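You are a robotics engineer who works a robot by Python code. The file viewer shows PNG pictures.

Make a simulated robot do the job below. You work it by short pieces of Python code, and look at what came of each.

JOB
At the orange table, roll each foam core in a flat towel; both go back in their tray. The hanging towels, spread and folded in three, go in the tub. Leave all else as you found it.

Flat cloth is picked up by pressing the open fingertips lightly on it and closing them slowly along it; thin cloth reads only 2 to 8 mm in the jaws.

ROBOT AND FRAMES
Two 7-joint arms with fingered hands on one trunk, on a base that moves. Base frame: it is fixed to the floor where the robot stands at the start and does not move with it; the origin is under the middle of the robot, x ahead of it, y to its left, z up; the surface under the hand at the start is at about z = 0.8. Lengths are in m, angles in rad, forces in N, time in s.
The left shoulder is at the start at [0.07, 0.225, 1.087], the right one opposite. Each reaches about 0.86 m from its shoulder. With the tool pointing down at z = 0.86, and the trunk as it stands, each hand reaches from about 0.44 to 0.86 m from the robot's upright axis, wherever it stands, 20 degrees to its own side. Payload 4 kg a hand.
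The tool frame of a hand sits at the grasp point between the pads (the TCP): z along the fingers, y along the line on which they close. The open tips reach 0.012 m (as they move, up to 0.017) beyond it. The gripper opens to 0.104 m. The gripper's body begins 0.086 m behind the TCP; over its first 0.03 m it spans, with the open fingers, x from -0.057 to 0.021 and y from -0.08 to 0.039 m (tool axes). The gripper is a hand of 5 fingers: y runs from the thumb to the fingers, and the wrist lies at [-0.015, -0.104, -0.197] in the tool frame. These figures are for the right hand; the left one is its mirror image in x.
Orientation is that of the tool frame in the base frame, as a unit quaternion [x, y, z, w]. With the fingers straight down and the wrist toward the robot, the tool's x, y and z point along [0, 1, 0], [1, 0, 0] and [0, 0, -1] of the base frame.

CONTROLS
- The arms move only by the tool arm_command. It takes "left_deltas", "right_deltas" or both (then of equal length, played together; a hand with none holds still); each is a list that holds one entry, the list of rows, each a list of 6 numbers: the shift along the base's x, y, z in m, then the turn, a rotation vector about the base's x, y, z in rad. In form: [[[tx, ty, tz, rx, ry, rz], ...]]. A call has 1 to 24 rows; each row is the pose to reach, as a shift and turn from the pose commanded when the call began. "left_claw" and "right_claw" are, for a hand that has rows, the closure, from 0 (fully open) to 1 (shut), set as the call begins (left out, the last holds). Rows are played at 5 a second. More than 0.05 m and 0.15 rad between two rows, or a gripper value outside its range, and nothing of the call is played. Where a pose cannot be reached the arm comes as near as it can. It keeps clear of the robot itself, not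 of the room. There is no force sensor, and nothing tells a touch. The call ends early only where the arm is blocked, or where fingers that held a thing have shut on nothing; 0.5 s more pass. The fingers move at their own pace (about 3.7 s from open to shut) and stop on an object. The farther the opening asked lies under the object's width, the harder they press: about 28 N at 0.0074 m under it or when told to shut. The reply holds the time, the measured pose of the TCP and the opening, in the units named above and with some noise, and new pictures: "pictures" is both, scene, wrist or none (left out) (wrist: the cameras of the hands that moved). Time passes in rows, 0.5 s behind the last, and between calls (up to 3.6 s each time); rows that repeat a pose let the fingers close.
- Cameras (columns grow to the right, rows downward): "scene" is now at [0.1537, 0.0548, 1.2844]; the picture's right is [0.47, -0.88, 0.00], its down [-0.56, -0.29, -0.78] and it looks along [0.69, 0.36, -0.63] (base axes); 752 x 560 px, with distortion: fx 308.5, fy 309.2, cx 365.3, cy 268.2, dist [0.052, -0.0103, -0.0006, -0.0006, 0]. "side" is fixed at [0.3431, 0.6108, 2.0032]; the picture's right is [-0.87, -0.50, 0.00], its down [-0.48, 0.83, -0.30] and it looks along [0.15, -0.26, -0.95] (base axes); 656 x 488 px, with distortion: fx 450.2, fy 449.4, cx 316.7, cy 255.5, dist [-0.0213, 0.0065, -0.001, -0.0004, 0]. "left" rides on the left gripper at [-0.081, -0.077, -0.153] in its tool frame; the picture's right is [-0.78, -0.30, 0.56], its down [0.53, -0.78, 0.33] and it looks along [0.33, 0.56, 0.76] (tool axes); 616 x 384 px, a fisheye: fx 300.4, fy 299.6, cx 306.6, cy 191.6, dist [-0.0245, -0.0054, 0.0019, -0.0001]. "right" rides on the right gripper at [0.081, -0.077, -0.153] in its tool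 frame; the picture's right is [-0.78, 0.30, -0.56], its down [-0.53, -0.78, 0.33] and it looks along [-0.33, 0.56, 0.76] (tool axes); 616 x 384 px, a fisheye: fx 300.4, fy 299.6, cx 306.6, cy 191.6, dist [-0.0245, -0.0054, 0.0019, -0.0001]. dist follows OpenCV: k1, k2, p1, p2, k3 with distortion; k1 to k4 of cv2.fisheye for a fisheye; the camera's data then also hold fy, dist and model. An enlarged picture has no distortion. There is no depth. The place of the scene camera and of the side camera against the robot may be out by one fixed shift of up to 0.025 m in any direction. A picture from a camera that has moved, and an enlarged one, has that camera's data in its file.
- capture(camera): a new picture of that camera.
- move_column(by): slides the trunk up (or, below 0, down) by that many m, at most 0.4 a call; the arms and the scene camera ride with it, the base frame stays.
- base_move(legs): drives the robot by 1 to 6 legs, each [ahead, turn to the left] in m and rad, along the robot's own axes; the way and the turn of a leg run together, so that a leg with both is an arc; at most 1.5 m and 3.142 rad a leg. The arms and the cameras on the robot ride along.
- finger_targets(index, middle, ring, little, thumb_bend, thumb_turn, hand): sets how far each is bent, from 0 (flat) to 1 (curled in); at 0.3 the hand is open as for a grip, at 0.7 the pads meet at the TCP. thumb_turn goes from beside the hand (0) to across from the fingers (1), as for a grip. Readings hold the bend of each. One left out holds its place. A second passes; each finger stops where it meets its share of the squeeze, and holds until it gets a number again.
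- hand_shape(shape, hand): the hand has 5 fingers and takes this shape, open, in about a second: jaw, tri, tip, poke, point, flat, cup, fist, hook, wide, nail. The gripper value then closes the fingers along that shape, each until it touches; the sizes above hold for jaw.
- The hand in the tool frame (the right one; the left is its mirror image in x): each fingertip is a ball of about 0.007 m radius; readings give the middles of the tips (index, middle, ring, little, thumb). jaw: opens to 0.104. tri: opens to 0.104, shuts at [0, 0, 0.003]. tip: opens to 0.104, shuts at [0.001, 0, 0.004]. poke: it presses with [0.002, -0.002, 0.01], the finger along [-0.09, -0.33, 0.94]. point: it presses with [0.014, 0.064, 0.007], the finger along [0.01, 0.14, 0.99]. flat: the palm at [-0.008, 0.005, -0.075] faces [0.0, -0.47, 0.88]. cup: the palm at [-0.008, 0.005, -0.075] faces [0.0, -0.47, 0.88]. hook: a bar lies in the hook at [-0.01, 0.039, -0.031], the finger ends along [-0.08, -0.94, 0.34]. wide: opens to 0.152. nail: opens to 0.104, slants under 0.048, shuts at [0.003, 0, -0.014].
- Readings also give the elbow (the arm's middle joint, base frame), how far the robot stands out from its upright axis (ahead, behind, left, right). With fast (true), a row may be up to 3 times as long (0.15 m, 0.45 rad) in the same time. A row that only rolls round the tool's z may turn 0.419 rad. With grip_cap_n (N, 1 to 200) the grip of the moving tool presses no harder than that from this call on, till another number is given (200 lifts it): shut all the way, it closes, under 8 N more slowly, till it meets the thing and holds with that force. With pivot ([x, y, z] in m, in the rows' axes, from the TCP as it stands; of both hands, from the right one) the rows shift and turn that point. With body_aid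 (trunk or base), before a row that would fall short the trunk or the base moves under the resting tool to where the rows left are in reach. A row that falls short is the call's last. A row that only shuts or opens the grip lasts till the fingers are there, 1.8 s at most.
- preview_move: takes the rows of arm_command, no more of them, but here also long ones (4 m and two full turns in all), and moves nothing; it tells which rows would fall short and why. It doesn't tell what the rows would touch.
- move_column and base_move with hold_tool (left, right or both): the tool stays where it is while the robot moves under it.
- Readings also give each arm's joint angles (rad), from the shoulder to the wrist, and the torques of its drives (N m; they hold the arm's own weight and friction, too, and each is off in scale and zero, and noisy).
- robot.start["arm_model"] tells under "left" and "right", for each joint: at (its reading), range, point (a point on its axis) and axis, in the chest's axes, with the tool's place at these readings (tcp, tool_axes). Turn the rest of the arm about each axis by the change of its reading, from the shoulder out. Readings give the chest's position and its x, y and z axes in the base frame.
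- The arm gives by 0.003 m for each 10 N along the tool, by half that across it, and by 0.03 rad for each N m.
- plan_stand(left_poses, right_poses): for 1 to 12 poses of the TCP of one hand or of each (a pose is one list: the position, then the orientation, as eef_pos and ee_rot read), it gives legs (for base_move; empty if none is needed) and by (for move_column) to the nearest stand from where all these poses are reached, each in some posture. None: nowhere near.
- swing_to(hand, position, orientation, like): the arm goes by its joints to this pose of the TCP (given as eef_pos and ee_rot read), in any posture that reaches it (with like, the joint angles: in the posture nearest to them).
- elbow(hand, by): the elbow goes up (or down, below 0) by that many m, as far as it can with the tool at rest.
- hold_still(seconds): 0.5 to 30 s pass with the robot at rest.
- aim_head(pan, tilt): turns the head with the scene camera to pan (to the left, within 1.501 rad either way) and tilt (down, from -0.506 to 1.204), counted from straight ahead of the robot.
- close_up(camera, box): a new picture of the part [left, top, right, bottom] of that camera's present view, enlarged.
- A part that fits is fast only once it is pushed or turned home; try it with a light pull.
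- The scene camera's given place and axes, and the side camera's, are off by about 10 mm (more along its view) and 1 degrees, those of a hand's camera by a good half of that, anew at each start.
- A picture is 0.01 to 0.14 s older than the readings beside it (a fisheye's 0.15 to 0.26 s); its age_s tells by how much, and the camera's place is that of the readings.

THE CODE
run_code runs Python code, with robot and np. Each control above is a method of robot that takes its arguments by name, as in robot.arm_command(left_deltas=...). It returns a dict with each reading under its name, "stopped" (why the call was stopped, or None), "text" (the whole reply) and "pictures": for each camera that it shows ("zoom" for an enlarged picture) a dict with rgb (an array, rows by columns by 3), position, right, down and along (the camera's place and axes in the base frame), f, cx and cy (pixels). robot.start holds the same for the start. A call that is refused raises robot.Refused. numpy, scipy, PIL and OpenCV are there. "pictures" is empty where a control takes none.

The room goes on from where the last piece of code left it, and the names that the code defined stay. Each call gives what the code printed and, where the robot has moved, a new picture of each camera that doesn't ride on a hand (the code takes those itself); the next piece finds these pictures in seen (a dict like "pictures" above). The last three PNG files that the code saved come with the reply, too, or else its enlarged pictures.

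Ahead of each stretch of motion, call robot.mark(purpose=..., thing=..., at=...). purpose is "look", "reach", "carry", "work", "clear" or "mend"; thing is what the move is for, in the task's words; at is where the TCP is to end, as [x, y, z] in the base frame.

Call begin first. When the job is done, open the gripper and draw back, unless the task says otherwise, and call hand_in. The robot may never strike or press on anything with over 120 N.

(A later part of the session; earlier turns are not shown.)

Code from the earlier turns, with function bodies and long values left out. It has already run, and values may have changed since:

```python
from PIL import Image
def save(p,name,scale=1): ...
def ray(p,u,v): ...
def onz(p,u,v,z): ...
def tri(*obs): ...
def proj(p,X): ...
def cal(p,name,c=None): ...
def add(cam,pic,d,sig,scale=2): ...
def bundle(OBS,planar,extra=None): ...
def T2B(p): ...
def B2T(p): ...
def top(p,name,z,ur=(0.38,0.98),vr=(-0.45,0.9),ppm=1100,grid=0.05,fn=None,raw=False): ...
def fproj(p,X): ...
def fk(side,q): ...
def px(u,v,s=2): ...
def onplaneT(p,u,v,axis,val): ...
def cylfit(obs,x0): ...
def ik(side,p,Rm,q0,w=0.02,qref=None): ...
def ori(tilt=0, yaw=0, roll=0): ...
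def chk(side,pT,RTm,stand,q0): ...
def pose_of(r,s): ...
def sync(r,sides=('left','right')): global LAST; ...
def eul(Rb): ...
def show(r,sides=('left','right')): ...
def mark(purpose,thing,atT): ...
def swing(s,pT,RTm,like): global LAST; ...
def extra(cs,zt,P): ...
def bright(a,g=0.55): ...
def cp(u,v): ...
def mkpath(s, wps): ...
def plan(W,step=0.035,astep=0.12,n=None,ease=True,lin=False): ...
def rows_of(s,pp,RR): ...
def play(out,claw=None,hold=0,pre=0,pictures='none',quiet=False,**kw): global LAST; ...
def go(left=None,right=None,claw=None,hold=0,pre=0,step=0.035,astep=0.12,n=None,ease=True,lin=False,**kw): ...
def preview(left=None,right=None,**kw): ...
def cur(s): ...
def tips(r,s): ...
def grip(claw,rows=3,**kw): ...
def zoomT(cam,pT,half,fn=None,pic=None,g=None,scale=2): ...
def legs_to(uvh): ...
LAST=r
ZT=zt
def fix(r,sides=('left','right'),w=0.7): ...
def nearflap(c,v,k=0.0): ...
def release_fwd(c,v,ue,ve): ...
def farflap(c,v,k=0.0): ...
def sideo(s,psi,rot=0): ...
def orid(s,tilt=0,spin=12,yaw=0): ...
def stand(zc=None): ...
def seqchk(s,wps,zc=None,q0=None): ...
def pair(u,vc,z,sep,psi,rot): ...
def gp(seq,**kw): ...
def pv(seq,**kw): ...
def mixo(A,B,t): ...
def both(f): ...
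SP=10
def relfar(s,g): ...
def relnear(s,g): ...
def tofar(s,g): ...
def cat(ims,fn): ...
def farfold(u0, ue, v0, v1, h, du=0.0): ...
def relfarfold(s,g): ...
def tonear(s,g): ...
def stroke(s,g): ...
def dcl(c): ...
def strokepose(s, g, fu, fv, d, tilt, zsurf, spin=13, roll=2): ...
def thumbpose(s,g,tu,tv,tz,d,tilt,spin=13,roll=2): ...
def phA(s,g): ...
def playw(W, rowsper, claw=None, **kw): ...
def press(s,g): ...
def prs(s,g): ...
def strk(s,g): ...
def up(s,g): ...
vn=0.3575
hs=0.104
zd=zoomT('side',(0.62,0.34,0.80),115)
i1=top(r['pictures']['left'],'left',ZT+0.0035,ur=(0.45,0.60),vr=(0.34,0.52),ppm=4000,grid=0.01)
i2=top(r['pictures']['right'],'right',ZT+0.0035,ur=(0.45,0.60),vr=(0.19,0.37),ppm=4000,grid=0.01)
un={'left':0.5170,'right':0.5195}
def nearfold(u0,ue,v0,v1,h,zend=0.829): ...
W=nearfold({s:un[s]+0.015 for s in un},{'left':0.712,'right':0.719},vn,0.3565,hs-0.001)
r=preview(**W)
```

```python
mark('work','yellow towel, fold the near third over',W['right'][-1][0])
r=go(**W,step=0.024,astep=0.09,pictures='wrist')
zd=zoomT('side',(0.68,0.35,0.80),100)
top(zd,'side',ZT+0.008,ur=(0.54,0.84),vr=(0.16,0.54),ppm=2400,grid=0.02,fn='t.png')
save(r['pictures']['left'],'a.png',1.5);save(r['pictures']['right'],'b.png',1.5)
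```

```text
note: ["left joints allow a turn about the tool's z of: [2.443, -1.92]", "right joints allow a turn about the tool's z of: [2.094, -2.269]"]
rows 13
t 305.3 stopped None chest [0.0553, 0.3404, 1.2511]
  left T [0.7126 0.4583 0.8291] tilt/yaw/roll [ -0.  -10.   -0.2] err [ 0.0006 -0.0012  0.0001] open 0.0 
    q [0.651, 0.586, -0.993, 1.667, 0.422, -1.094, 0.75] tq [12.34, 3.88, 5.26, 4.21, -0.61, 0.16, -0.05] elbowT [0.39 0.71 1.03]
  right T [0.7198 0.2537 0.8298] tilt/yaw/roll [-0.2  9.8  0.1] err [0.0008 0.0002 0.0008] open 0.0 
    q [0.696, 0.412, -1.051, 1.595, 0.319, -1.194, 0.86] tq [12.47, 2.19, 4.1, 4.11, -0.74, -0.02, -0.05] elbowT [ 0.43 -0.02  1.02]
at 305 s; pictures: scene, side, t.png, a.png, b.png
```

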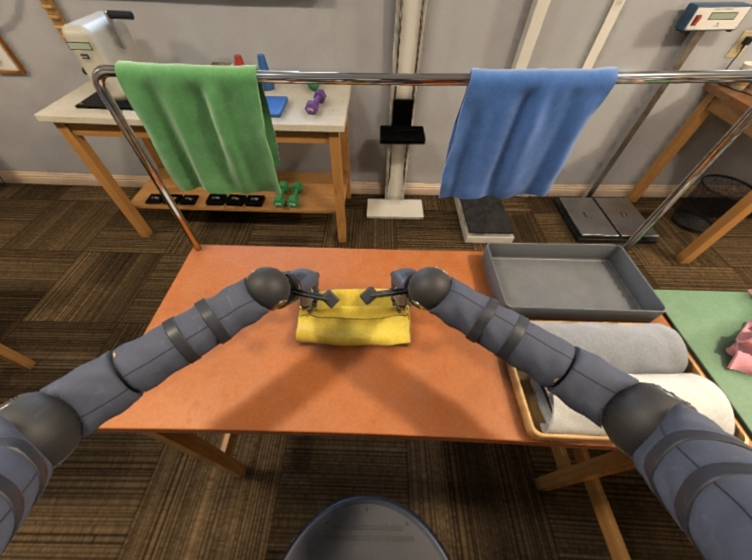

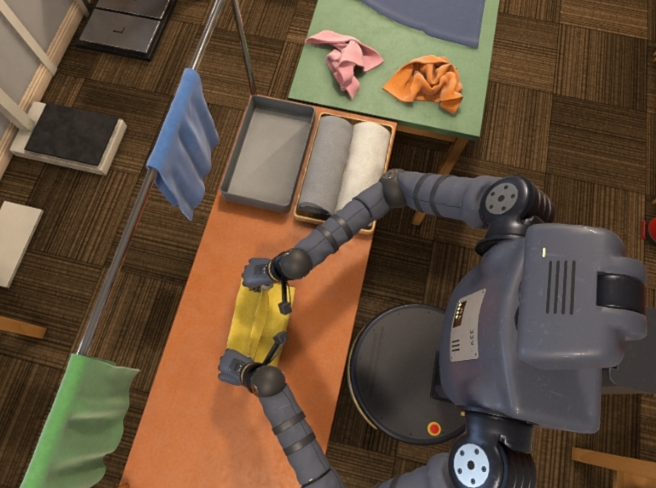

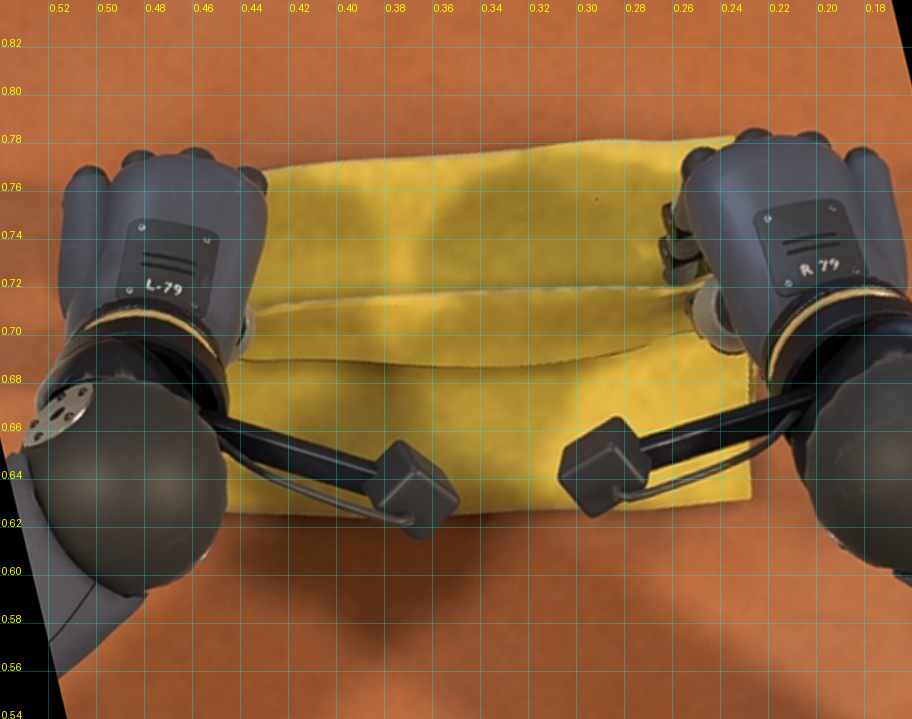

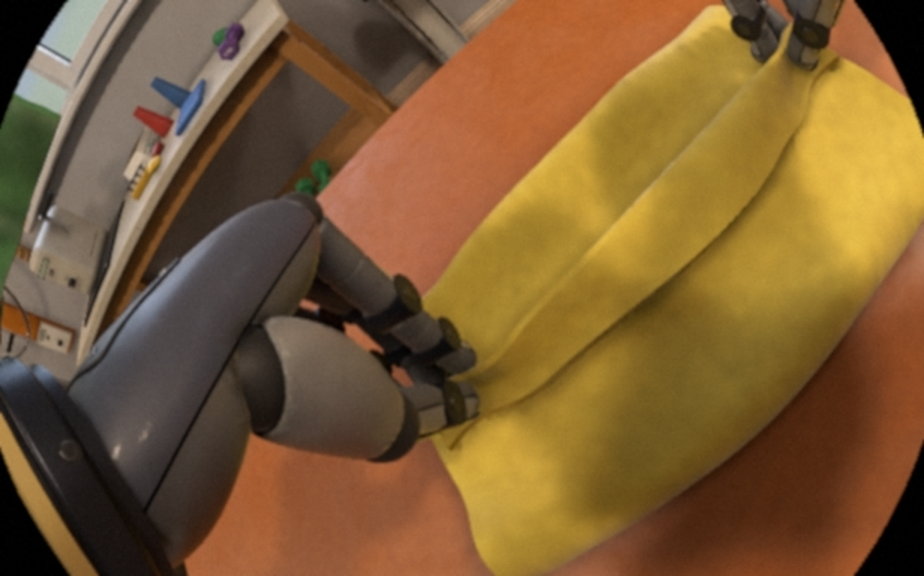

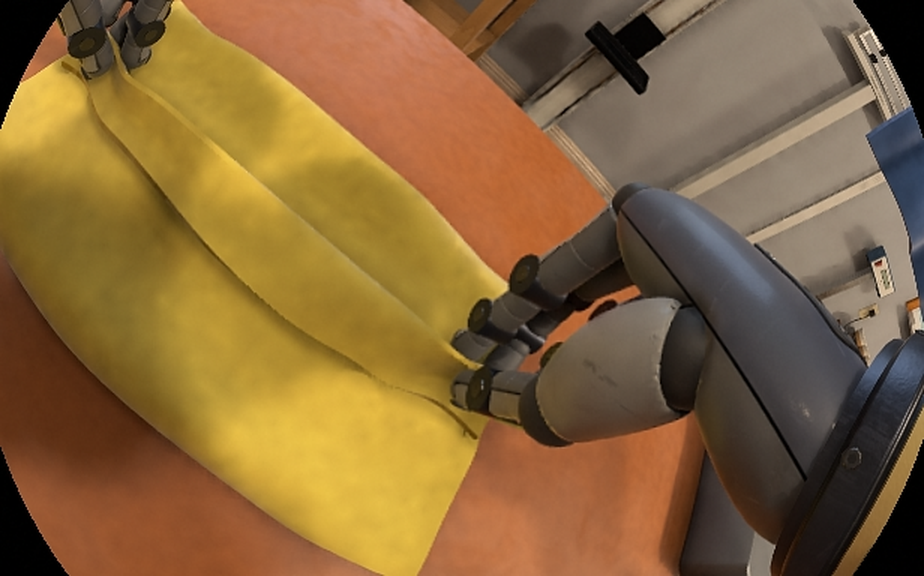

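```python
def relthumb(s,g):
    p,R_=cur(s);f=p+R_[:,1]*0.007
    R2=orid(s,-5,SP);return [(f-R2[:,1]*0.029+[0,0,0.001],R2)]
W=both(relthumb)
mark('clear','yellow towel, near flap',W['right'][-1][0])
r=playw(W,[7],claw={'left':0.58,'right':0.58},pictures='wrist')
print(tips(r,'left').round(4));print(tips(r,'right').round(4))
save(robot.capture(camera='left')['pictures']['left'],'a.png',1.5);save(robot.capture(camera='right')['pictures']['right'],'b.png',1.5)
zoomT('scene',(0.70,0.355,0.80),80,'c.png',scale=1.5,g=1.3)
```

```text
note: ["left joints allow a turn about the tool's z of: [2.618, -1.396]", "right joints allow a turn about the tool's z of: [1.396, -2.269]"]
rows 7
t 307.2 stopped None chest [0.0553, 0.34, 1.251]
  left T [0.6906 0.4631 0.8323] tilt/yaw/roll [-4.9 -9.9 -1. ] err [ 0.0001 -0.0003 -0.0002] open 0.0431 
    q [0.654, 0.613, -0.984, 1.71, 0.513, -1.175, 0.735] tq [13.85, 2.5, 5.73, 4.15, -0.28, 0.51, -0.04] elbowT [0.39 0.72 1.04]
  right T [0.6976 0.2495 0.8329] tilt/yaw/roll [-4.7  9.8  0.8] err [ 0.0001 -0.0002  0.0004] open 0.044 
    q [0.691, 0.431, -1.038, 1.646, 0.394, -1.272, 0.846] tq [13.14, 0.36, 4.69, 4.75, -0.46, 0.3, -0.02] elbowT [ 0.43 -0.03  1.02]
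[[0.7176 0.4521 0.8259]
 [0.721  0.4687 0.8258]
 [0.7238 0.4851 0.8294]
 [0.7308 0.4992 0.8404]
 [0.6609 0.4681 0.8323]]
[[0.7241 0.26   0.8273]
 [0.7275 0.2437 0.8263]
 [0.7309 0.2277 0.8298]
 [0.737  0.2135 0.8416]
 [0.6671 0.2444 0.8321]]
at 307 s; pictures: scene, side, a.png, b.png, c.png
```

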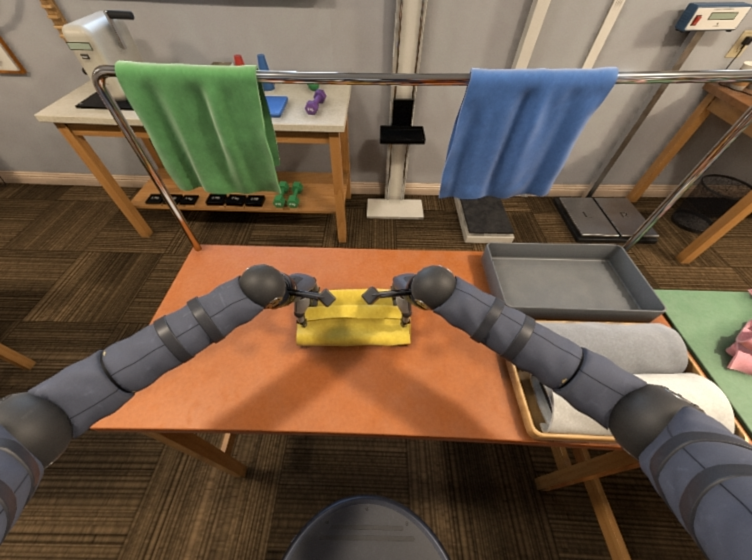

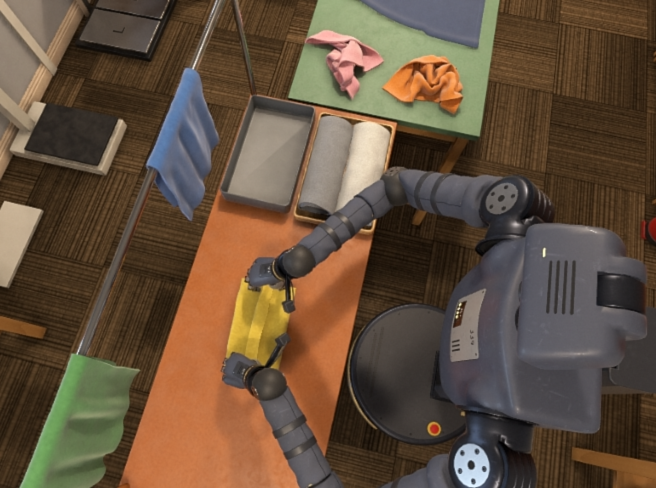

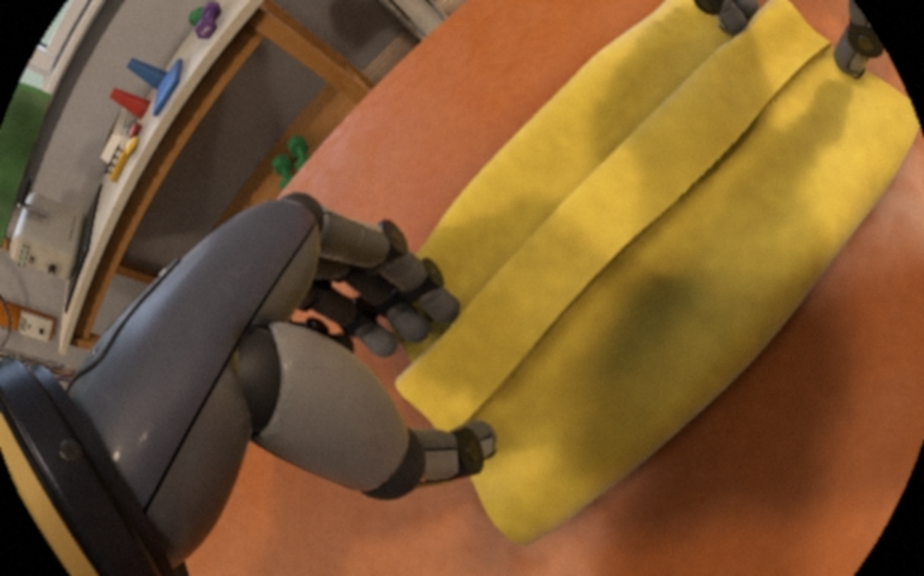

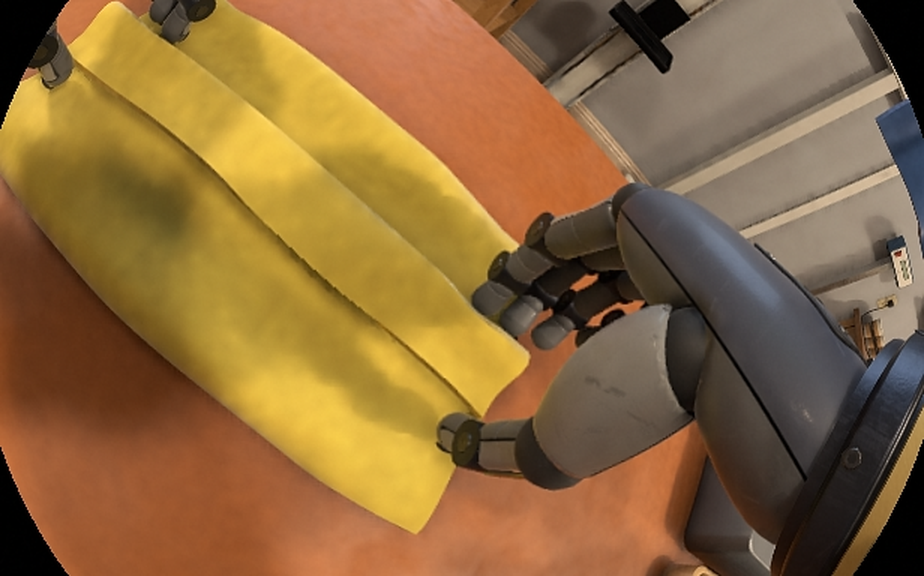

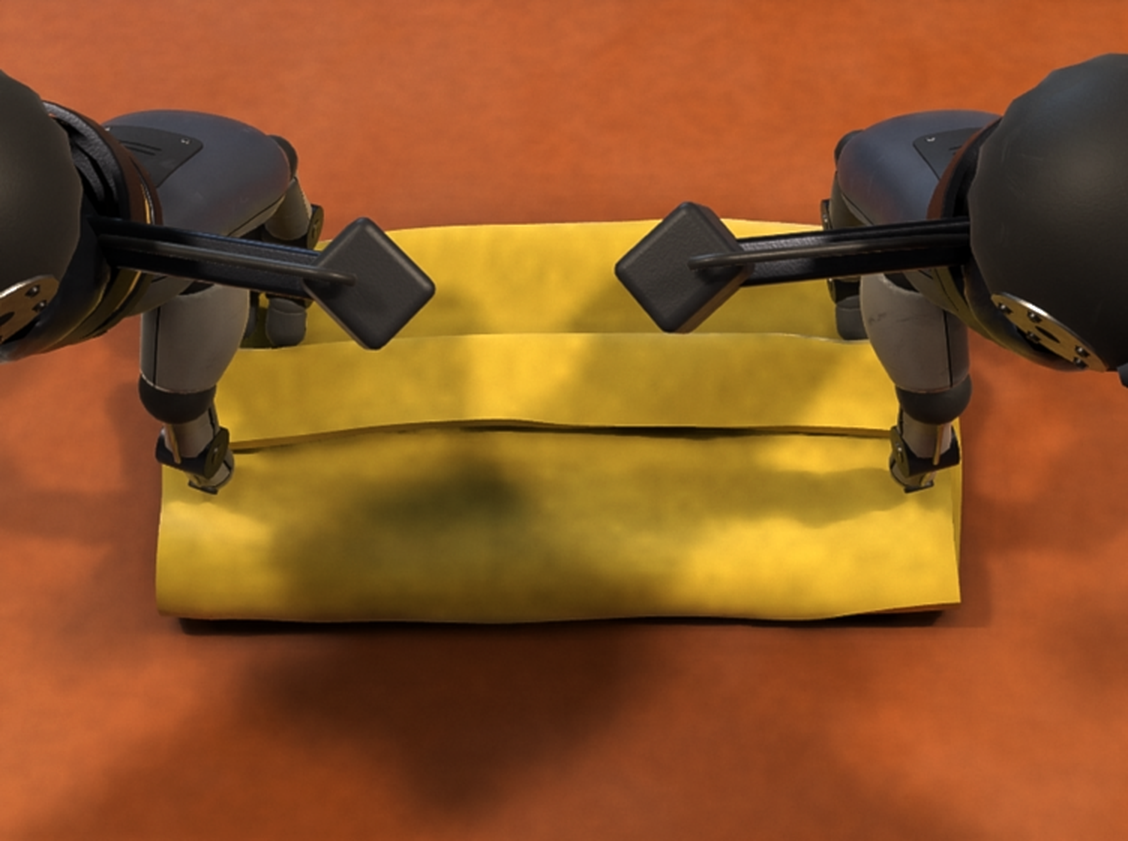

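```python
pl=robot.capture(camera='left')['pictures']['left'];pr=robot.capture(camera='right')['pictures']['right']
zr=robot.close_up(camera='right',box=[10,0,140,100])['pictures']['zoom']
zl=robot.close_up(camera='left',box=[466,0,596,100])['pictures']['zoom']
print(zr['rgb'].shape)
cat([Image.fromarray(bright(z['rgb'],1.0)) for z in (zr,zl)],'a.png')
zl2=zoomT('left',(0.69,0.465,0.82),55);zr2=zoomT('right',(0.695,0.245,0.82),55)
print(zl2['rgb'].shape)
cat([Image.fromarray(bright(z['rgb'],1.0)) for z in (zl2,zr2)],'b.png')
zs1=zoomT('scene',(0.68,0.445,0.82),30);zs2_=zoomT('scene',(0.685,0.265,0.82),30)
cat([Image.fromarray(bright(z['rgb'],1.2)) for z in (zs1,zs2_)],'c.png')
```

```text
(616, 616, 3)
(616, 616, 3)
at 307 s; pictures: a.png, b.png, c.png
```

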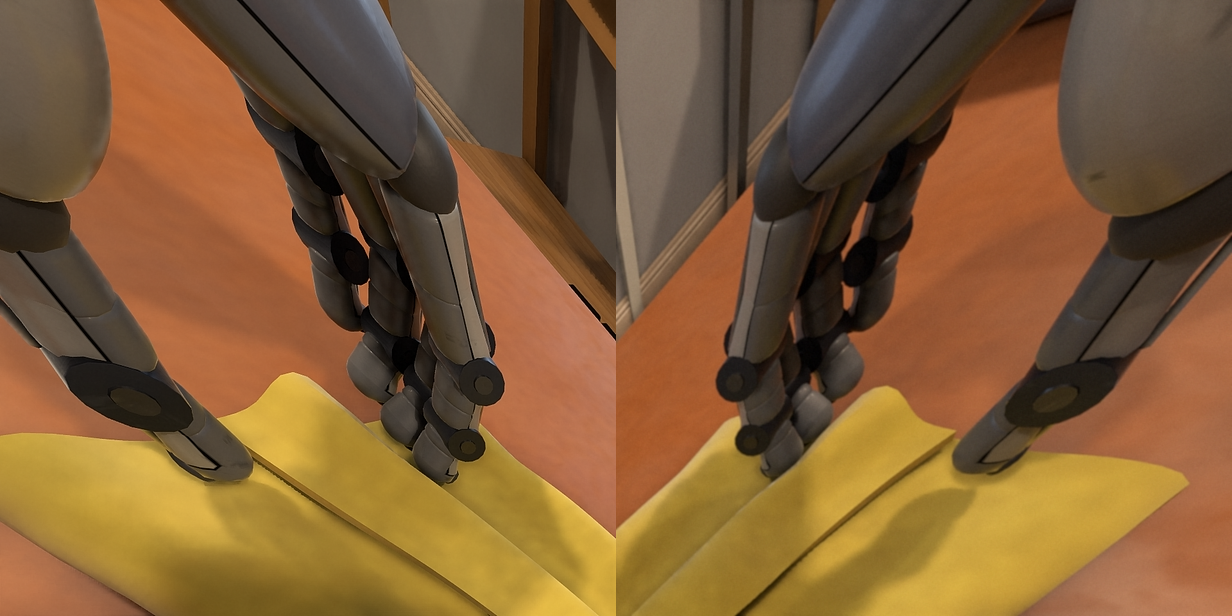

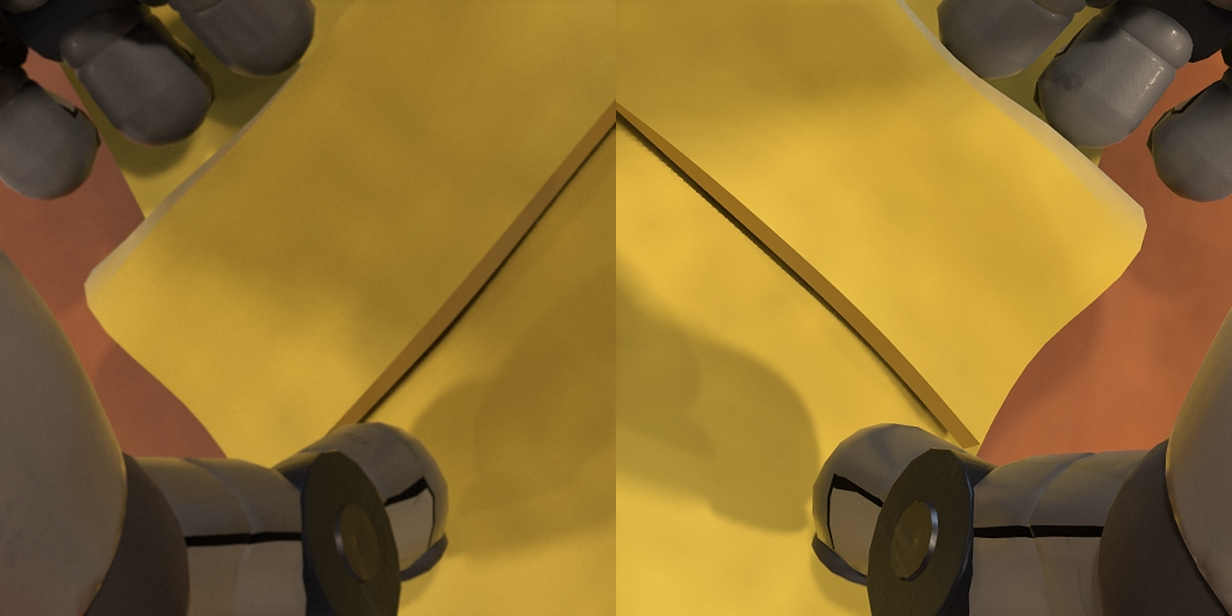

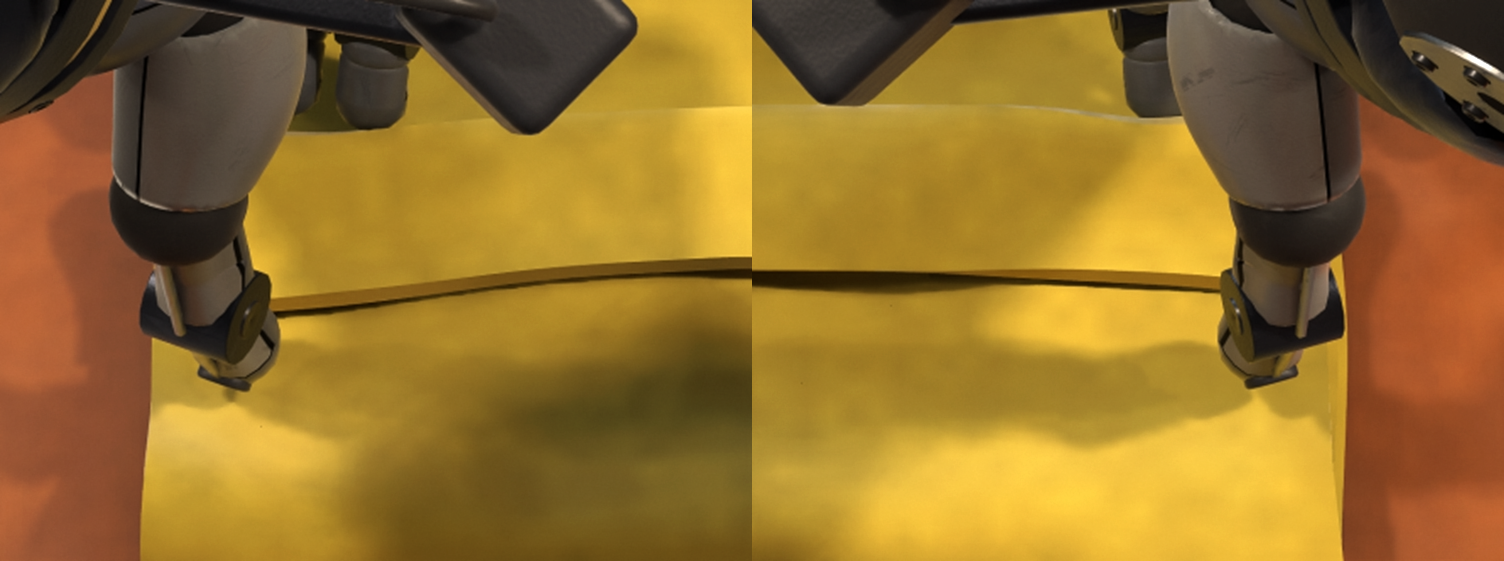

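```python
ZL=cal(zl,'left');ZR=cal(zr,'right');ZL2=cal(zl2,'left');ZR2=cal(zr2,'right')
for nm,a,b in [('right hem corner',(ZL,957-616,433),(ZR2,980-616,443)),('right crease',(ZL,890-616,386),(ZR2,1145-616,215)),('left crease',(ZR,292,373),(ZL2,87,283))]:
    X,e=tri(a,b);print(nm,B2T(X).round(4),round(e,4))
for z_ in (0.820,0.824):
    print(z_,[B2T(onz(ZL2,*p,z_)).round(4) for p in [(340,420),(480,260),(610,103)]])
    print(z_,[B2T(onz(ZR2,p[0]-616,p[1],z_)).round(4) for p in [(975,438),(800,265),(625,105)]])
S1=cal(zs1,'scene');S2=cal(zs2_,'scene')
for z_ in (0.820,0.824):
    print('scene',z_,[B2T(onz(S1,*p,z_)).round(4) for p in [(280,297),(450,280),(700,258)]],[B2T(onz(S2,p[0]-752,p[1],z_)).round(4) for p in [(1215,277),(1000,269)]])
```

```text
right hem corner [0.6854 0.2291 0.819 ] 0.0002
right crease [0.7111 0.2341 0.8367] 0.0022
left crease [0.6999 0.4805 0.8373] 0.0014
0.82 [array([0.6755, 0.4695, 0.82  ]), array([0.6795, 0.4448, 0.82  ]), array([0.6838, 0.4222, 0.82  ])]
0.82 [array([0.6853, 0.2305, 0.82  ]), array([0.6875, 0.2605, 0.82  ]), array([0.6885, 0.2878, 0.82  ])]
0.824 [array([0.6742, 0.4676, 0.824 ]), array([0.678 , 0.4435, 0.824 ]), array([0.6822, 0.4215, 0.824 ])]
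0.824 [array([0.6836, 0.2326, 0.824 ]), array([0.6858, 0.2619, 0.824 ]), array([0.6867, 0.2885, 0.824 ])]
scene 0.82 [array([0.6775, 0.4622, 0.82  ]), array([0.682 , 0.4315, 0.82  ]), array([0.6881, 0.3859, 0.82  ])] [array([0.6882, 0.249 , 0.82  ]), array([0.6886, 0.2887, 0.82  ])]
scene 0.824 [array([0.6751, 0.4612, 0.824 ]), array([0.6796, 0.4307, 0.824 ]), array([0.6857, 0.3855, 0.824 ])] [array([0.6857, 0.2494, 0.824 ]), array([0.6862, 0.2889, 0.824 ])]
at 307 s; pictures: none, as the robot has not moved
```

```python
TA={'left':(0.637,0.462),'right':(0.646,0.248)}
def toanchor(s,g):
    p,R_=cur(s)
    a=(p+[0.006,0,0.022],orid(s,2,SP))
    b=thumbpose(s,g,TA[s][0]+0.008,TA[s][1],0.845,0.027,9,spin=10)
    c=thumbpose(s,g,*TA[s],0.828,0.027,11,spin=10)
    d=thumbpose(s,g,*TA[s],0.8122,0.027,11,spin=10)
    return [a,b,c,d]
W=both(toanchor)
r=preview(**W)
if 'every row is in reach' in r['text']:
    mark('work','yellow towel, smooth the near flap',W['right'][-1][0])
    r=playw(W,[2,2,2,2],claw={'left':0.875,'right':0.875},pictures='wrist')
    print(tips(r,'left').round(4));print(tips(r,'right').round(4))
    save(robot.capture(camera='left')['pictures']['left'],'a.png',1.5);save(robot.capture(camera='right')['pictures']['right'],'b.png',1.5)
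    zr=robot.close_up(camera='right',box=[10,0,140,100])['pictures']['zoom']
    zl=robot.close_up(camera='left',box=[466,0,596,100])['pictures']['zoom']
    cat([Image.fromarray(bright(z['rgb'],1.0)) for z in (zr,zl)],'c.png')
```

```text
every row is in reach
left fingertips at the last pose, as now bent (base frame): [[0.526, 0.619, 0.819], [0.524, 0.636, 0.819], [0.521, 0.653, 0.823], [0.52, 0.668, 0.836], [0.467, 0.619, 0.809]]
right fingertips at the last pose, as now bent (base frame): [[0.587, 0.442, 0.819], [0.594, 0.426, 0.819], [0.601, 0.412, 0.823], [0.608, 0.398, 0.836], [0.537, 0.411, 0.809]]
note: ["left joints allow a turn about the tool's z of: [0.873, -1.92]", "right joints allow a turn about the tool's z of: [1.571, -1.222]"]
rows 8
t 309.3 stopped None chest [0.0536, 0.3396, 1.2506]
  left T [0.649 0.459 0.821] tilt/yaw/roll [ 11.4 -10.   -0.1] err [-0.0005 -0.0009  0.0035] open 0.0146 
    q [0.401, 0.71, -0.988, 1.93, 0.045, -0.99, 0.988] tq [7.62, 3.77, 2.83, 3.61, 0.07, 0.08, -0.06] elbowT [0.32 0.74 1.01]
  right T [0.658  0.2502 0.8209] tilt/yaw/roll [11.3  9.8  0.1] err [-0.0005  0.0001  0.0034] open 0.0143 
    q [0.49, 0.525, -1.098, 1.859, -0.044, -1.14, 1.077] tq [7.88, 1.86, 2.27, 3.94, -0.16, -0.09, -0.09] elbowT [ 0.37 -0.06  1.  ]
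[[0.6615 0.4505 0.8205]
 [0.6658 0.4679 0.8204]
 [0.6682 0.4838 0.8226]
 [0.6689 0.4985 0.8361]
 [0.637  0.462  0.8162]]
[[0.6715 0.2583 0.8203]
 [0.6746 0.2414 0.8196]
 [0.676  0.2255 0.822 ]
 [0.678  0.2111 0.8354]
 [0.646  0.2484 0.8164]]
at 309 s; pictures: scene, side, a.png, b.png, c.png
```

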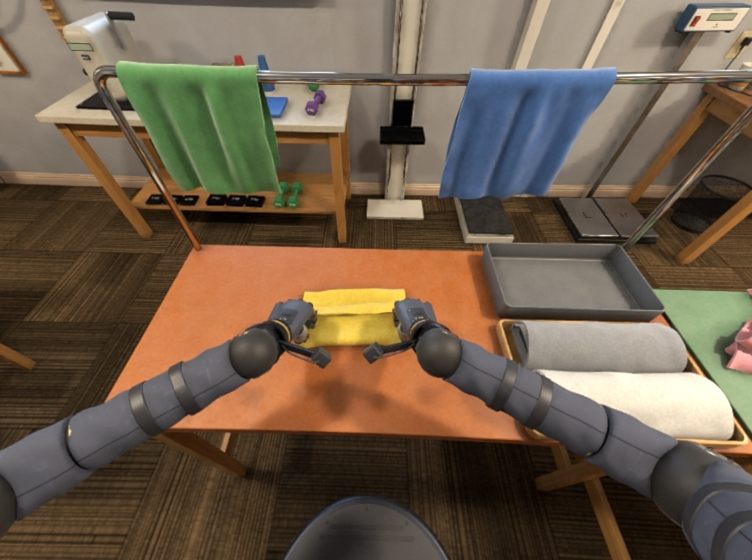

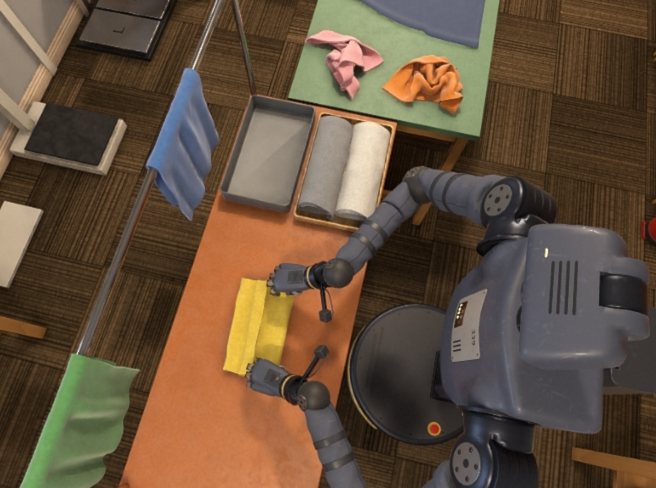

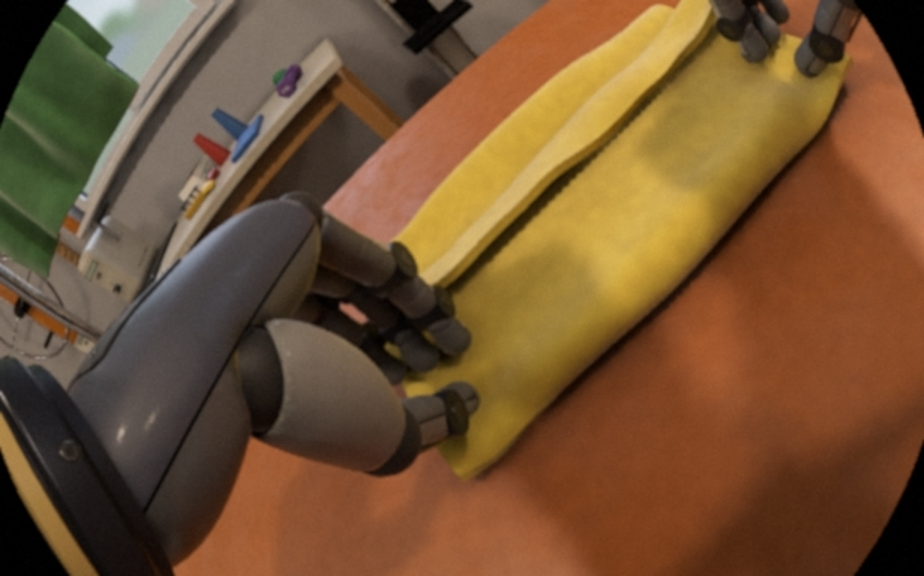

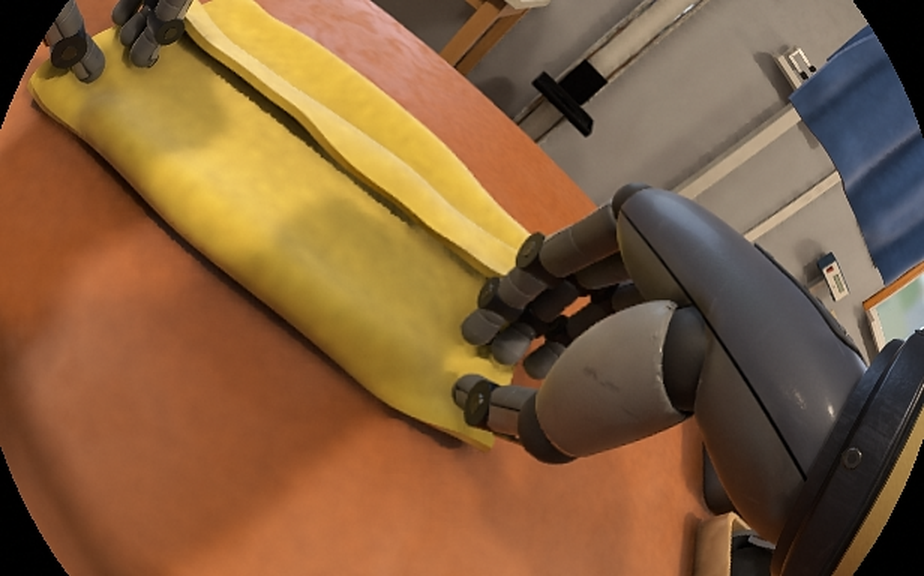

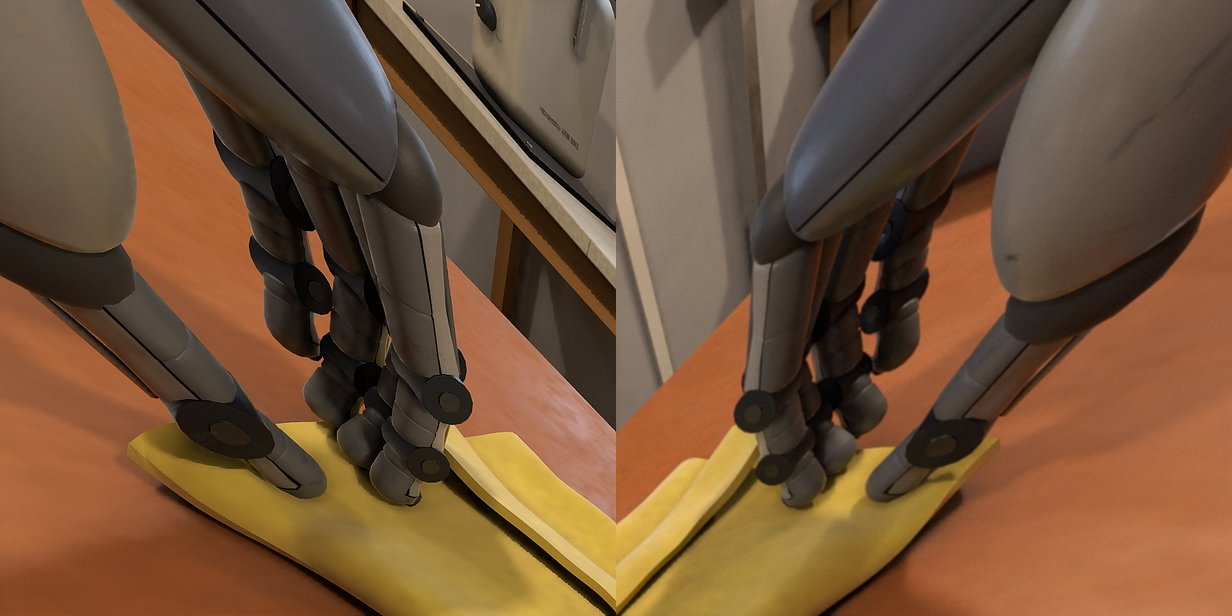

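```python
def strk2(s,g):
    return [thumbpose(s,g,*TA[s],0.8135,d,np.degrees(np.arcsin(e/d)),spin=10) for d,e in [(0.05,0.006),(0.073,0.007),(0.096,0.009),(0.115,0.012)]]
W=both(strk2)
r=playw(W,[4,4,4,3],claw={'left':0.04,'right':0.04},pictures='wrist')
print(tips(r,'left').round(4));print(tips(r,'right').round(4))
save(r['pictures']['left'],'a.png',1.5);save(r['pictures']['right'],'b.png',1.5)
zoomT('scene',(0.70,0.355,0.80),80,'c.png',scale=1.5,g=1.3)
```

```text
note: ["left joints allow a turn about the tool's z of: [3.491, -1.92]", "right joints allow a turn about the tool's z of: [1.745, -3.491]"]
rows 15
t 312.8 stopped None chest [0.0541, 0.3398, 1.2509]
  left T [0.6922 0.4525 0.8235] tilt/yaw/roll [ 6.  -9.7 -0.8] err [-0.001   0.0002  0.0022] open 0.0918 
    q [0.548, 0.627, -0.99, 1.77, 0.258, -1.023, 0.862] tq [10.73, 2.43, 4.58, 3.94, -0.53, 0.69, 0.03] elbowT [0.36 0.72 1.02]
  right T [0.7016 0.2574 0.8235] tilt/yaw/roll [ 5.6 10.2  1. ] err [-0.0005 -0.0003  0.0022] open 0.0949 
    q [0.625, 0.457, -1.082, 1.689, 0.176, -1.127, 0.967] tq [10.97, 1.4, 4.18, 4.23, -0.71, 0.46, 0.05] elbowT [ 0.41 -0.04  1.01]
[[0.7467 0.4363 0.8263]
 [0.7504 0.4541 0.8254]
 [0.7529 0.4709 0.8292]
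 [0.7496 0.4864 0.8463]
 [0.6371 0.4603 0.816 ]]
[[0.7562 0.2735 0.8256]
 [0.7602 0.2565 0.8255]
 [0.7627 0.2402 0.8287]
 [0.7628 0.2245 0.8466]
 [0.6478 0.249  0.8156]]
at 315 s; pictures: scene, side, a.png, b.png, c.png
```

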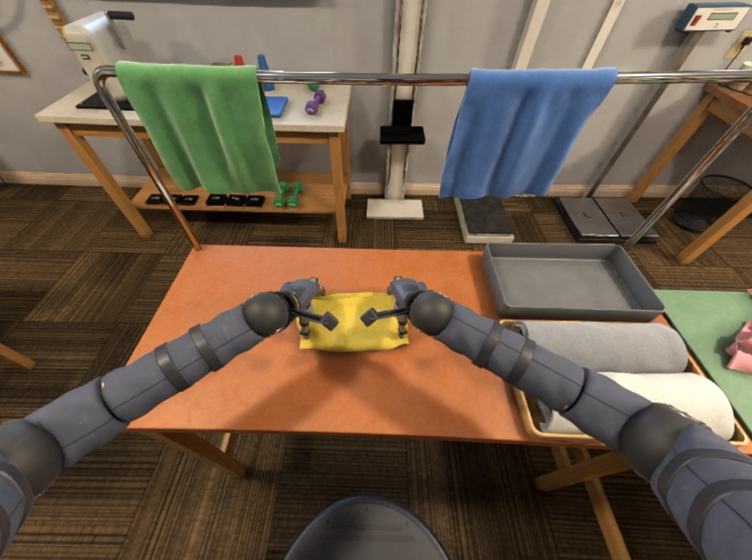

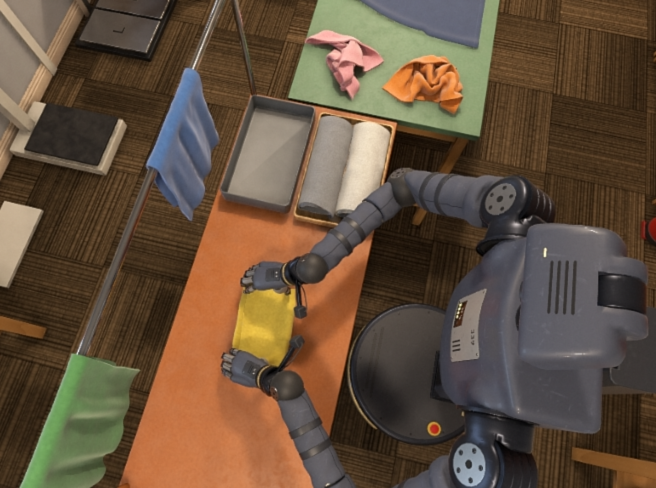

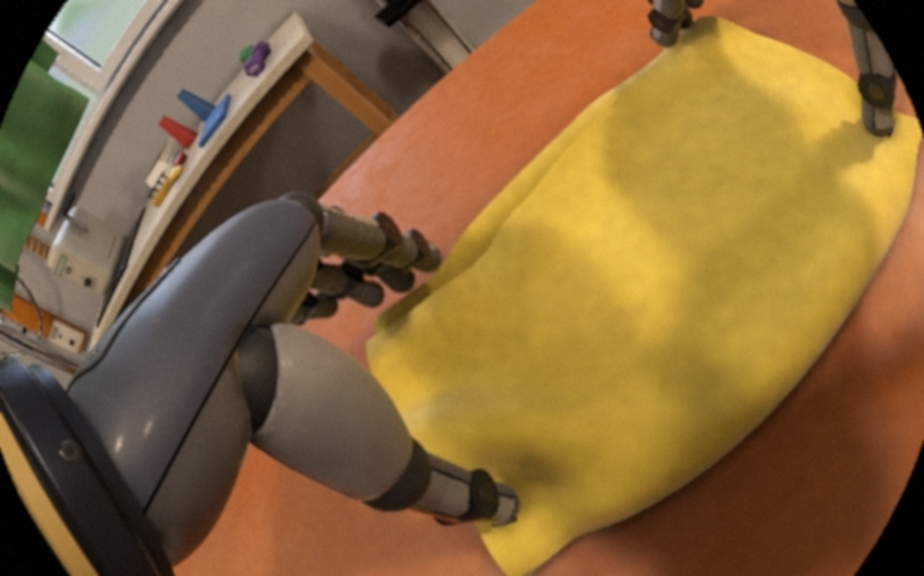

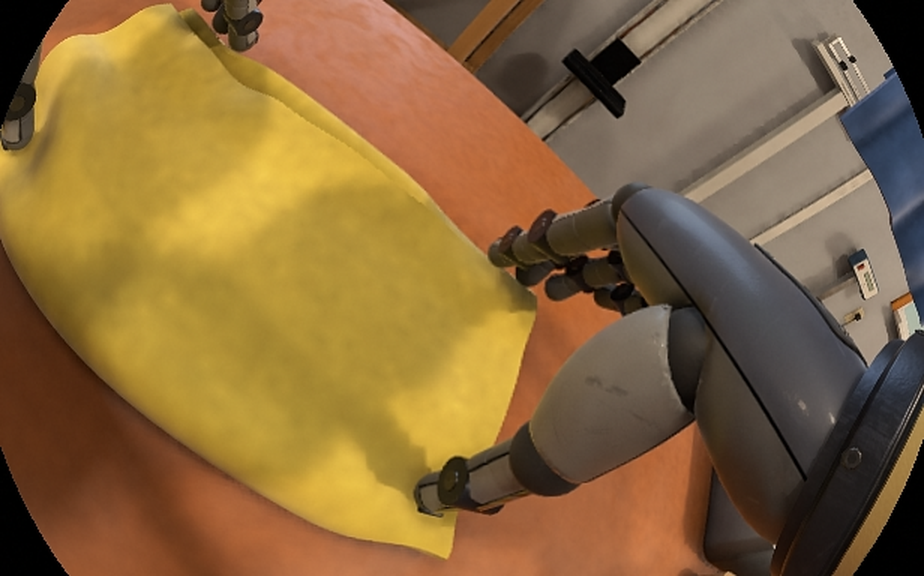

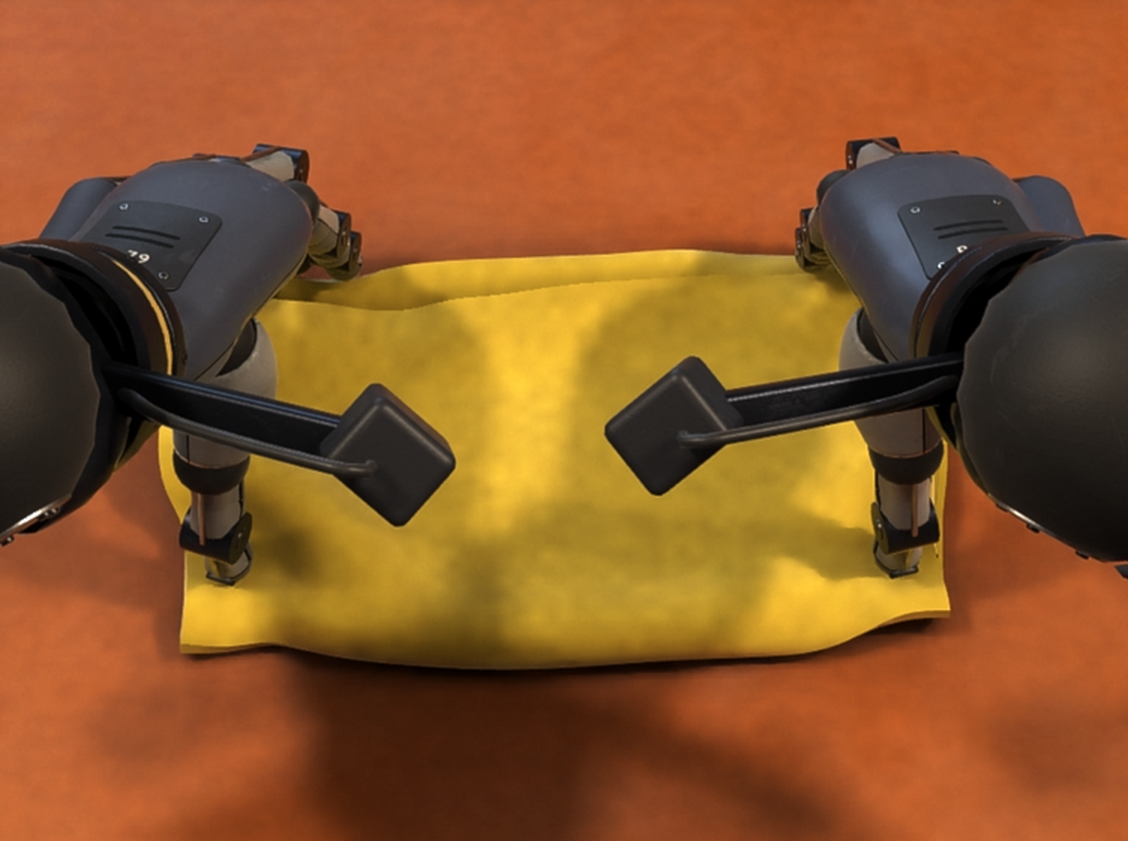

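```python
pL,RL=cur('left');pR,RR_=cur('right')
Wl=[(pL+[0,0.003,0.022],RL),((0.695,0.53,0.885),orid('left',8,6)),((0.70,0.61,0.93),ori(12))]
Wr=[(pR+[0,0.003,0.022],RR_),((0.697,0.305,0.868),orid('right',2,5)),((0.692,0.360,0.85),ori(0,-1))]
r=preview(left=Wl,right=Wr)
if 'every row is in reach' in r['text']:
    mark('reach','folded yellow towel',(0.692,0.36,0.82))
    r=go(left=Wl,right=Wr,claw={'left':0.62,'right':0.40},step=0.028,pictures='wrist')
    zd=zoomT('side',(0.68,0.35,0.80),100)
    top(zd,'side',ZT+0.012,ur=(0.54,0.84),vr=(0.16,0.54),ppm=2400,grid=0.02,fn='t.png')
    save(r['pictures']['right'],'b.png',1.5)
    zoomT('scene',(0.70,0.355,0.80),80,'c.png',scale=1.5,g=1.3)
```

```text
every row is in reach
left fingertips at the last pose, as now bent (base frame): [[0.559, 0.79, 0.939], [0.554, 0.807, 0.938], [0.549, 0.823, 0.942], [0.537, 0.835, 0.959], [0.453, 0.765, 0.917]]
right fingertips at the last pose, as now bent (base frame): [[0.617, 0.559, 0.846], [0.623, 0.542, 0.846], [0.628, 0.526, 0.85], [0.63, 0.511, 0.868], [0.512, 0.524, 0.849]]
note: ["left joints allow a turn about the tool's z of: [3.665, -1.396]", "right joints allow a turn about the tool's z of: [0.873, -2.443]"]
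rows 10
t 320.1 stopped None chest [0.0553, 0.3404, 1.2509]
  left T [0.7002 0.6101 0.9303] tilt/yaw/roll [12.  -0.4  0.1] err [0.0002 0.0001 0.0003] open 0.0397 
    q [0.531, 1.037, -0.78, 1.981, 0.447, -0.986, 0.902] tq [10.91, 8.07, 6.63, 3.56, -0.49, 0.5, -0.02] elbowT [0.31 0.82 1.1 ]
  right T [0.6923 0.3604 0.8503] tilt/yaw/roll [-0.2 -0.9 -0.1] err [0.0003 0.0004 0.0003] open 0.0626 
    q [0.717, 0.108, -1.11, 1.515, 0.106, -1.471, 1.122] tq [12.52, -2.57, 3.47, 5.38, -0.72, 0.27, 0.07] elbowT [0.45 0.07 1.01]
at 320 s; pictures: scene, side, t.png, b.png, c.png
```

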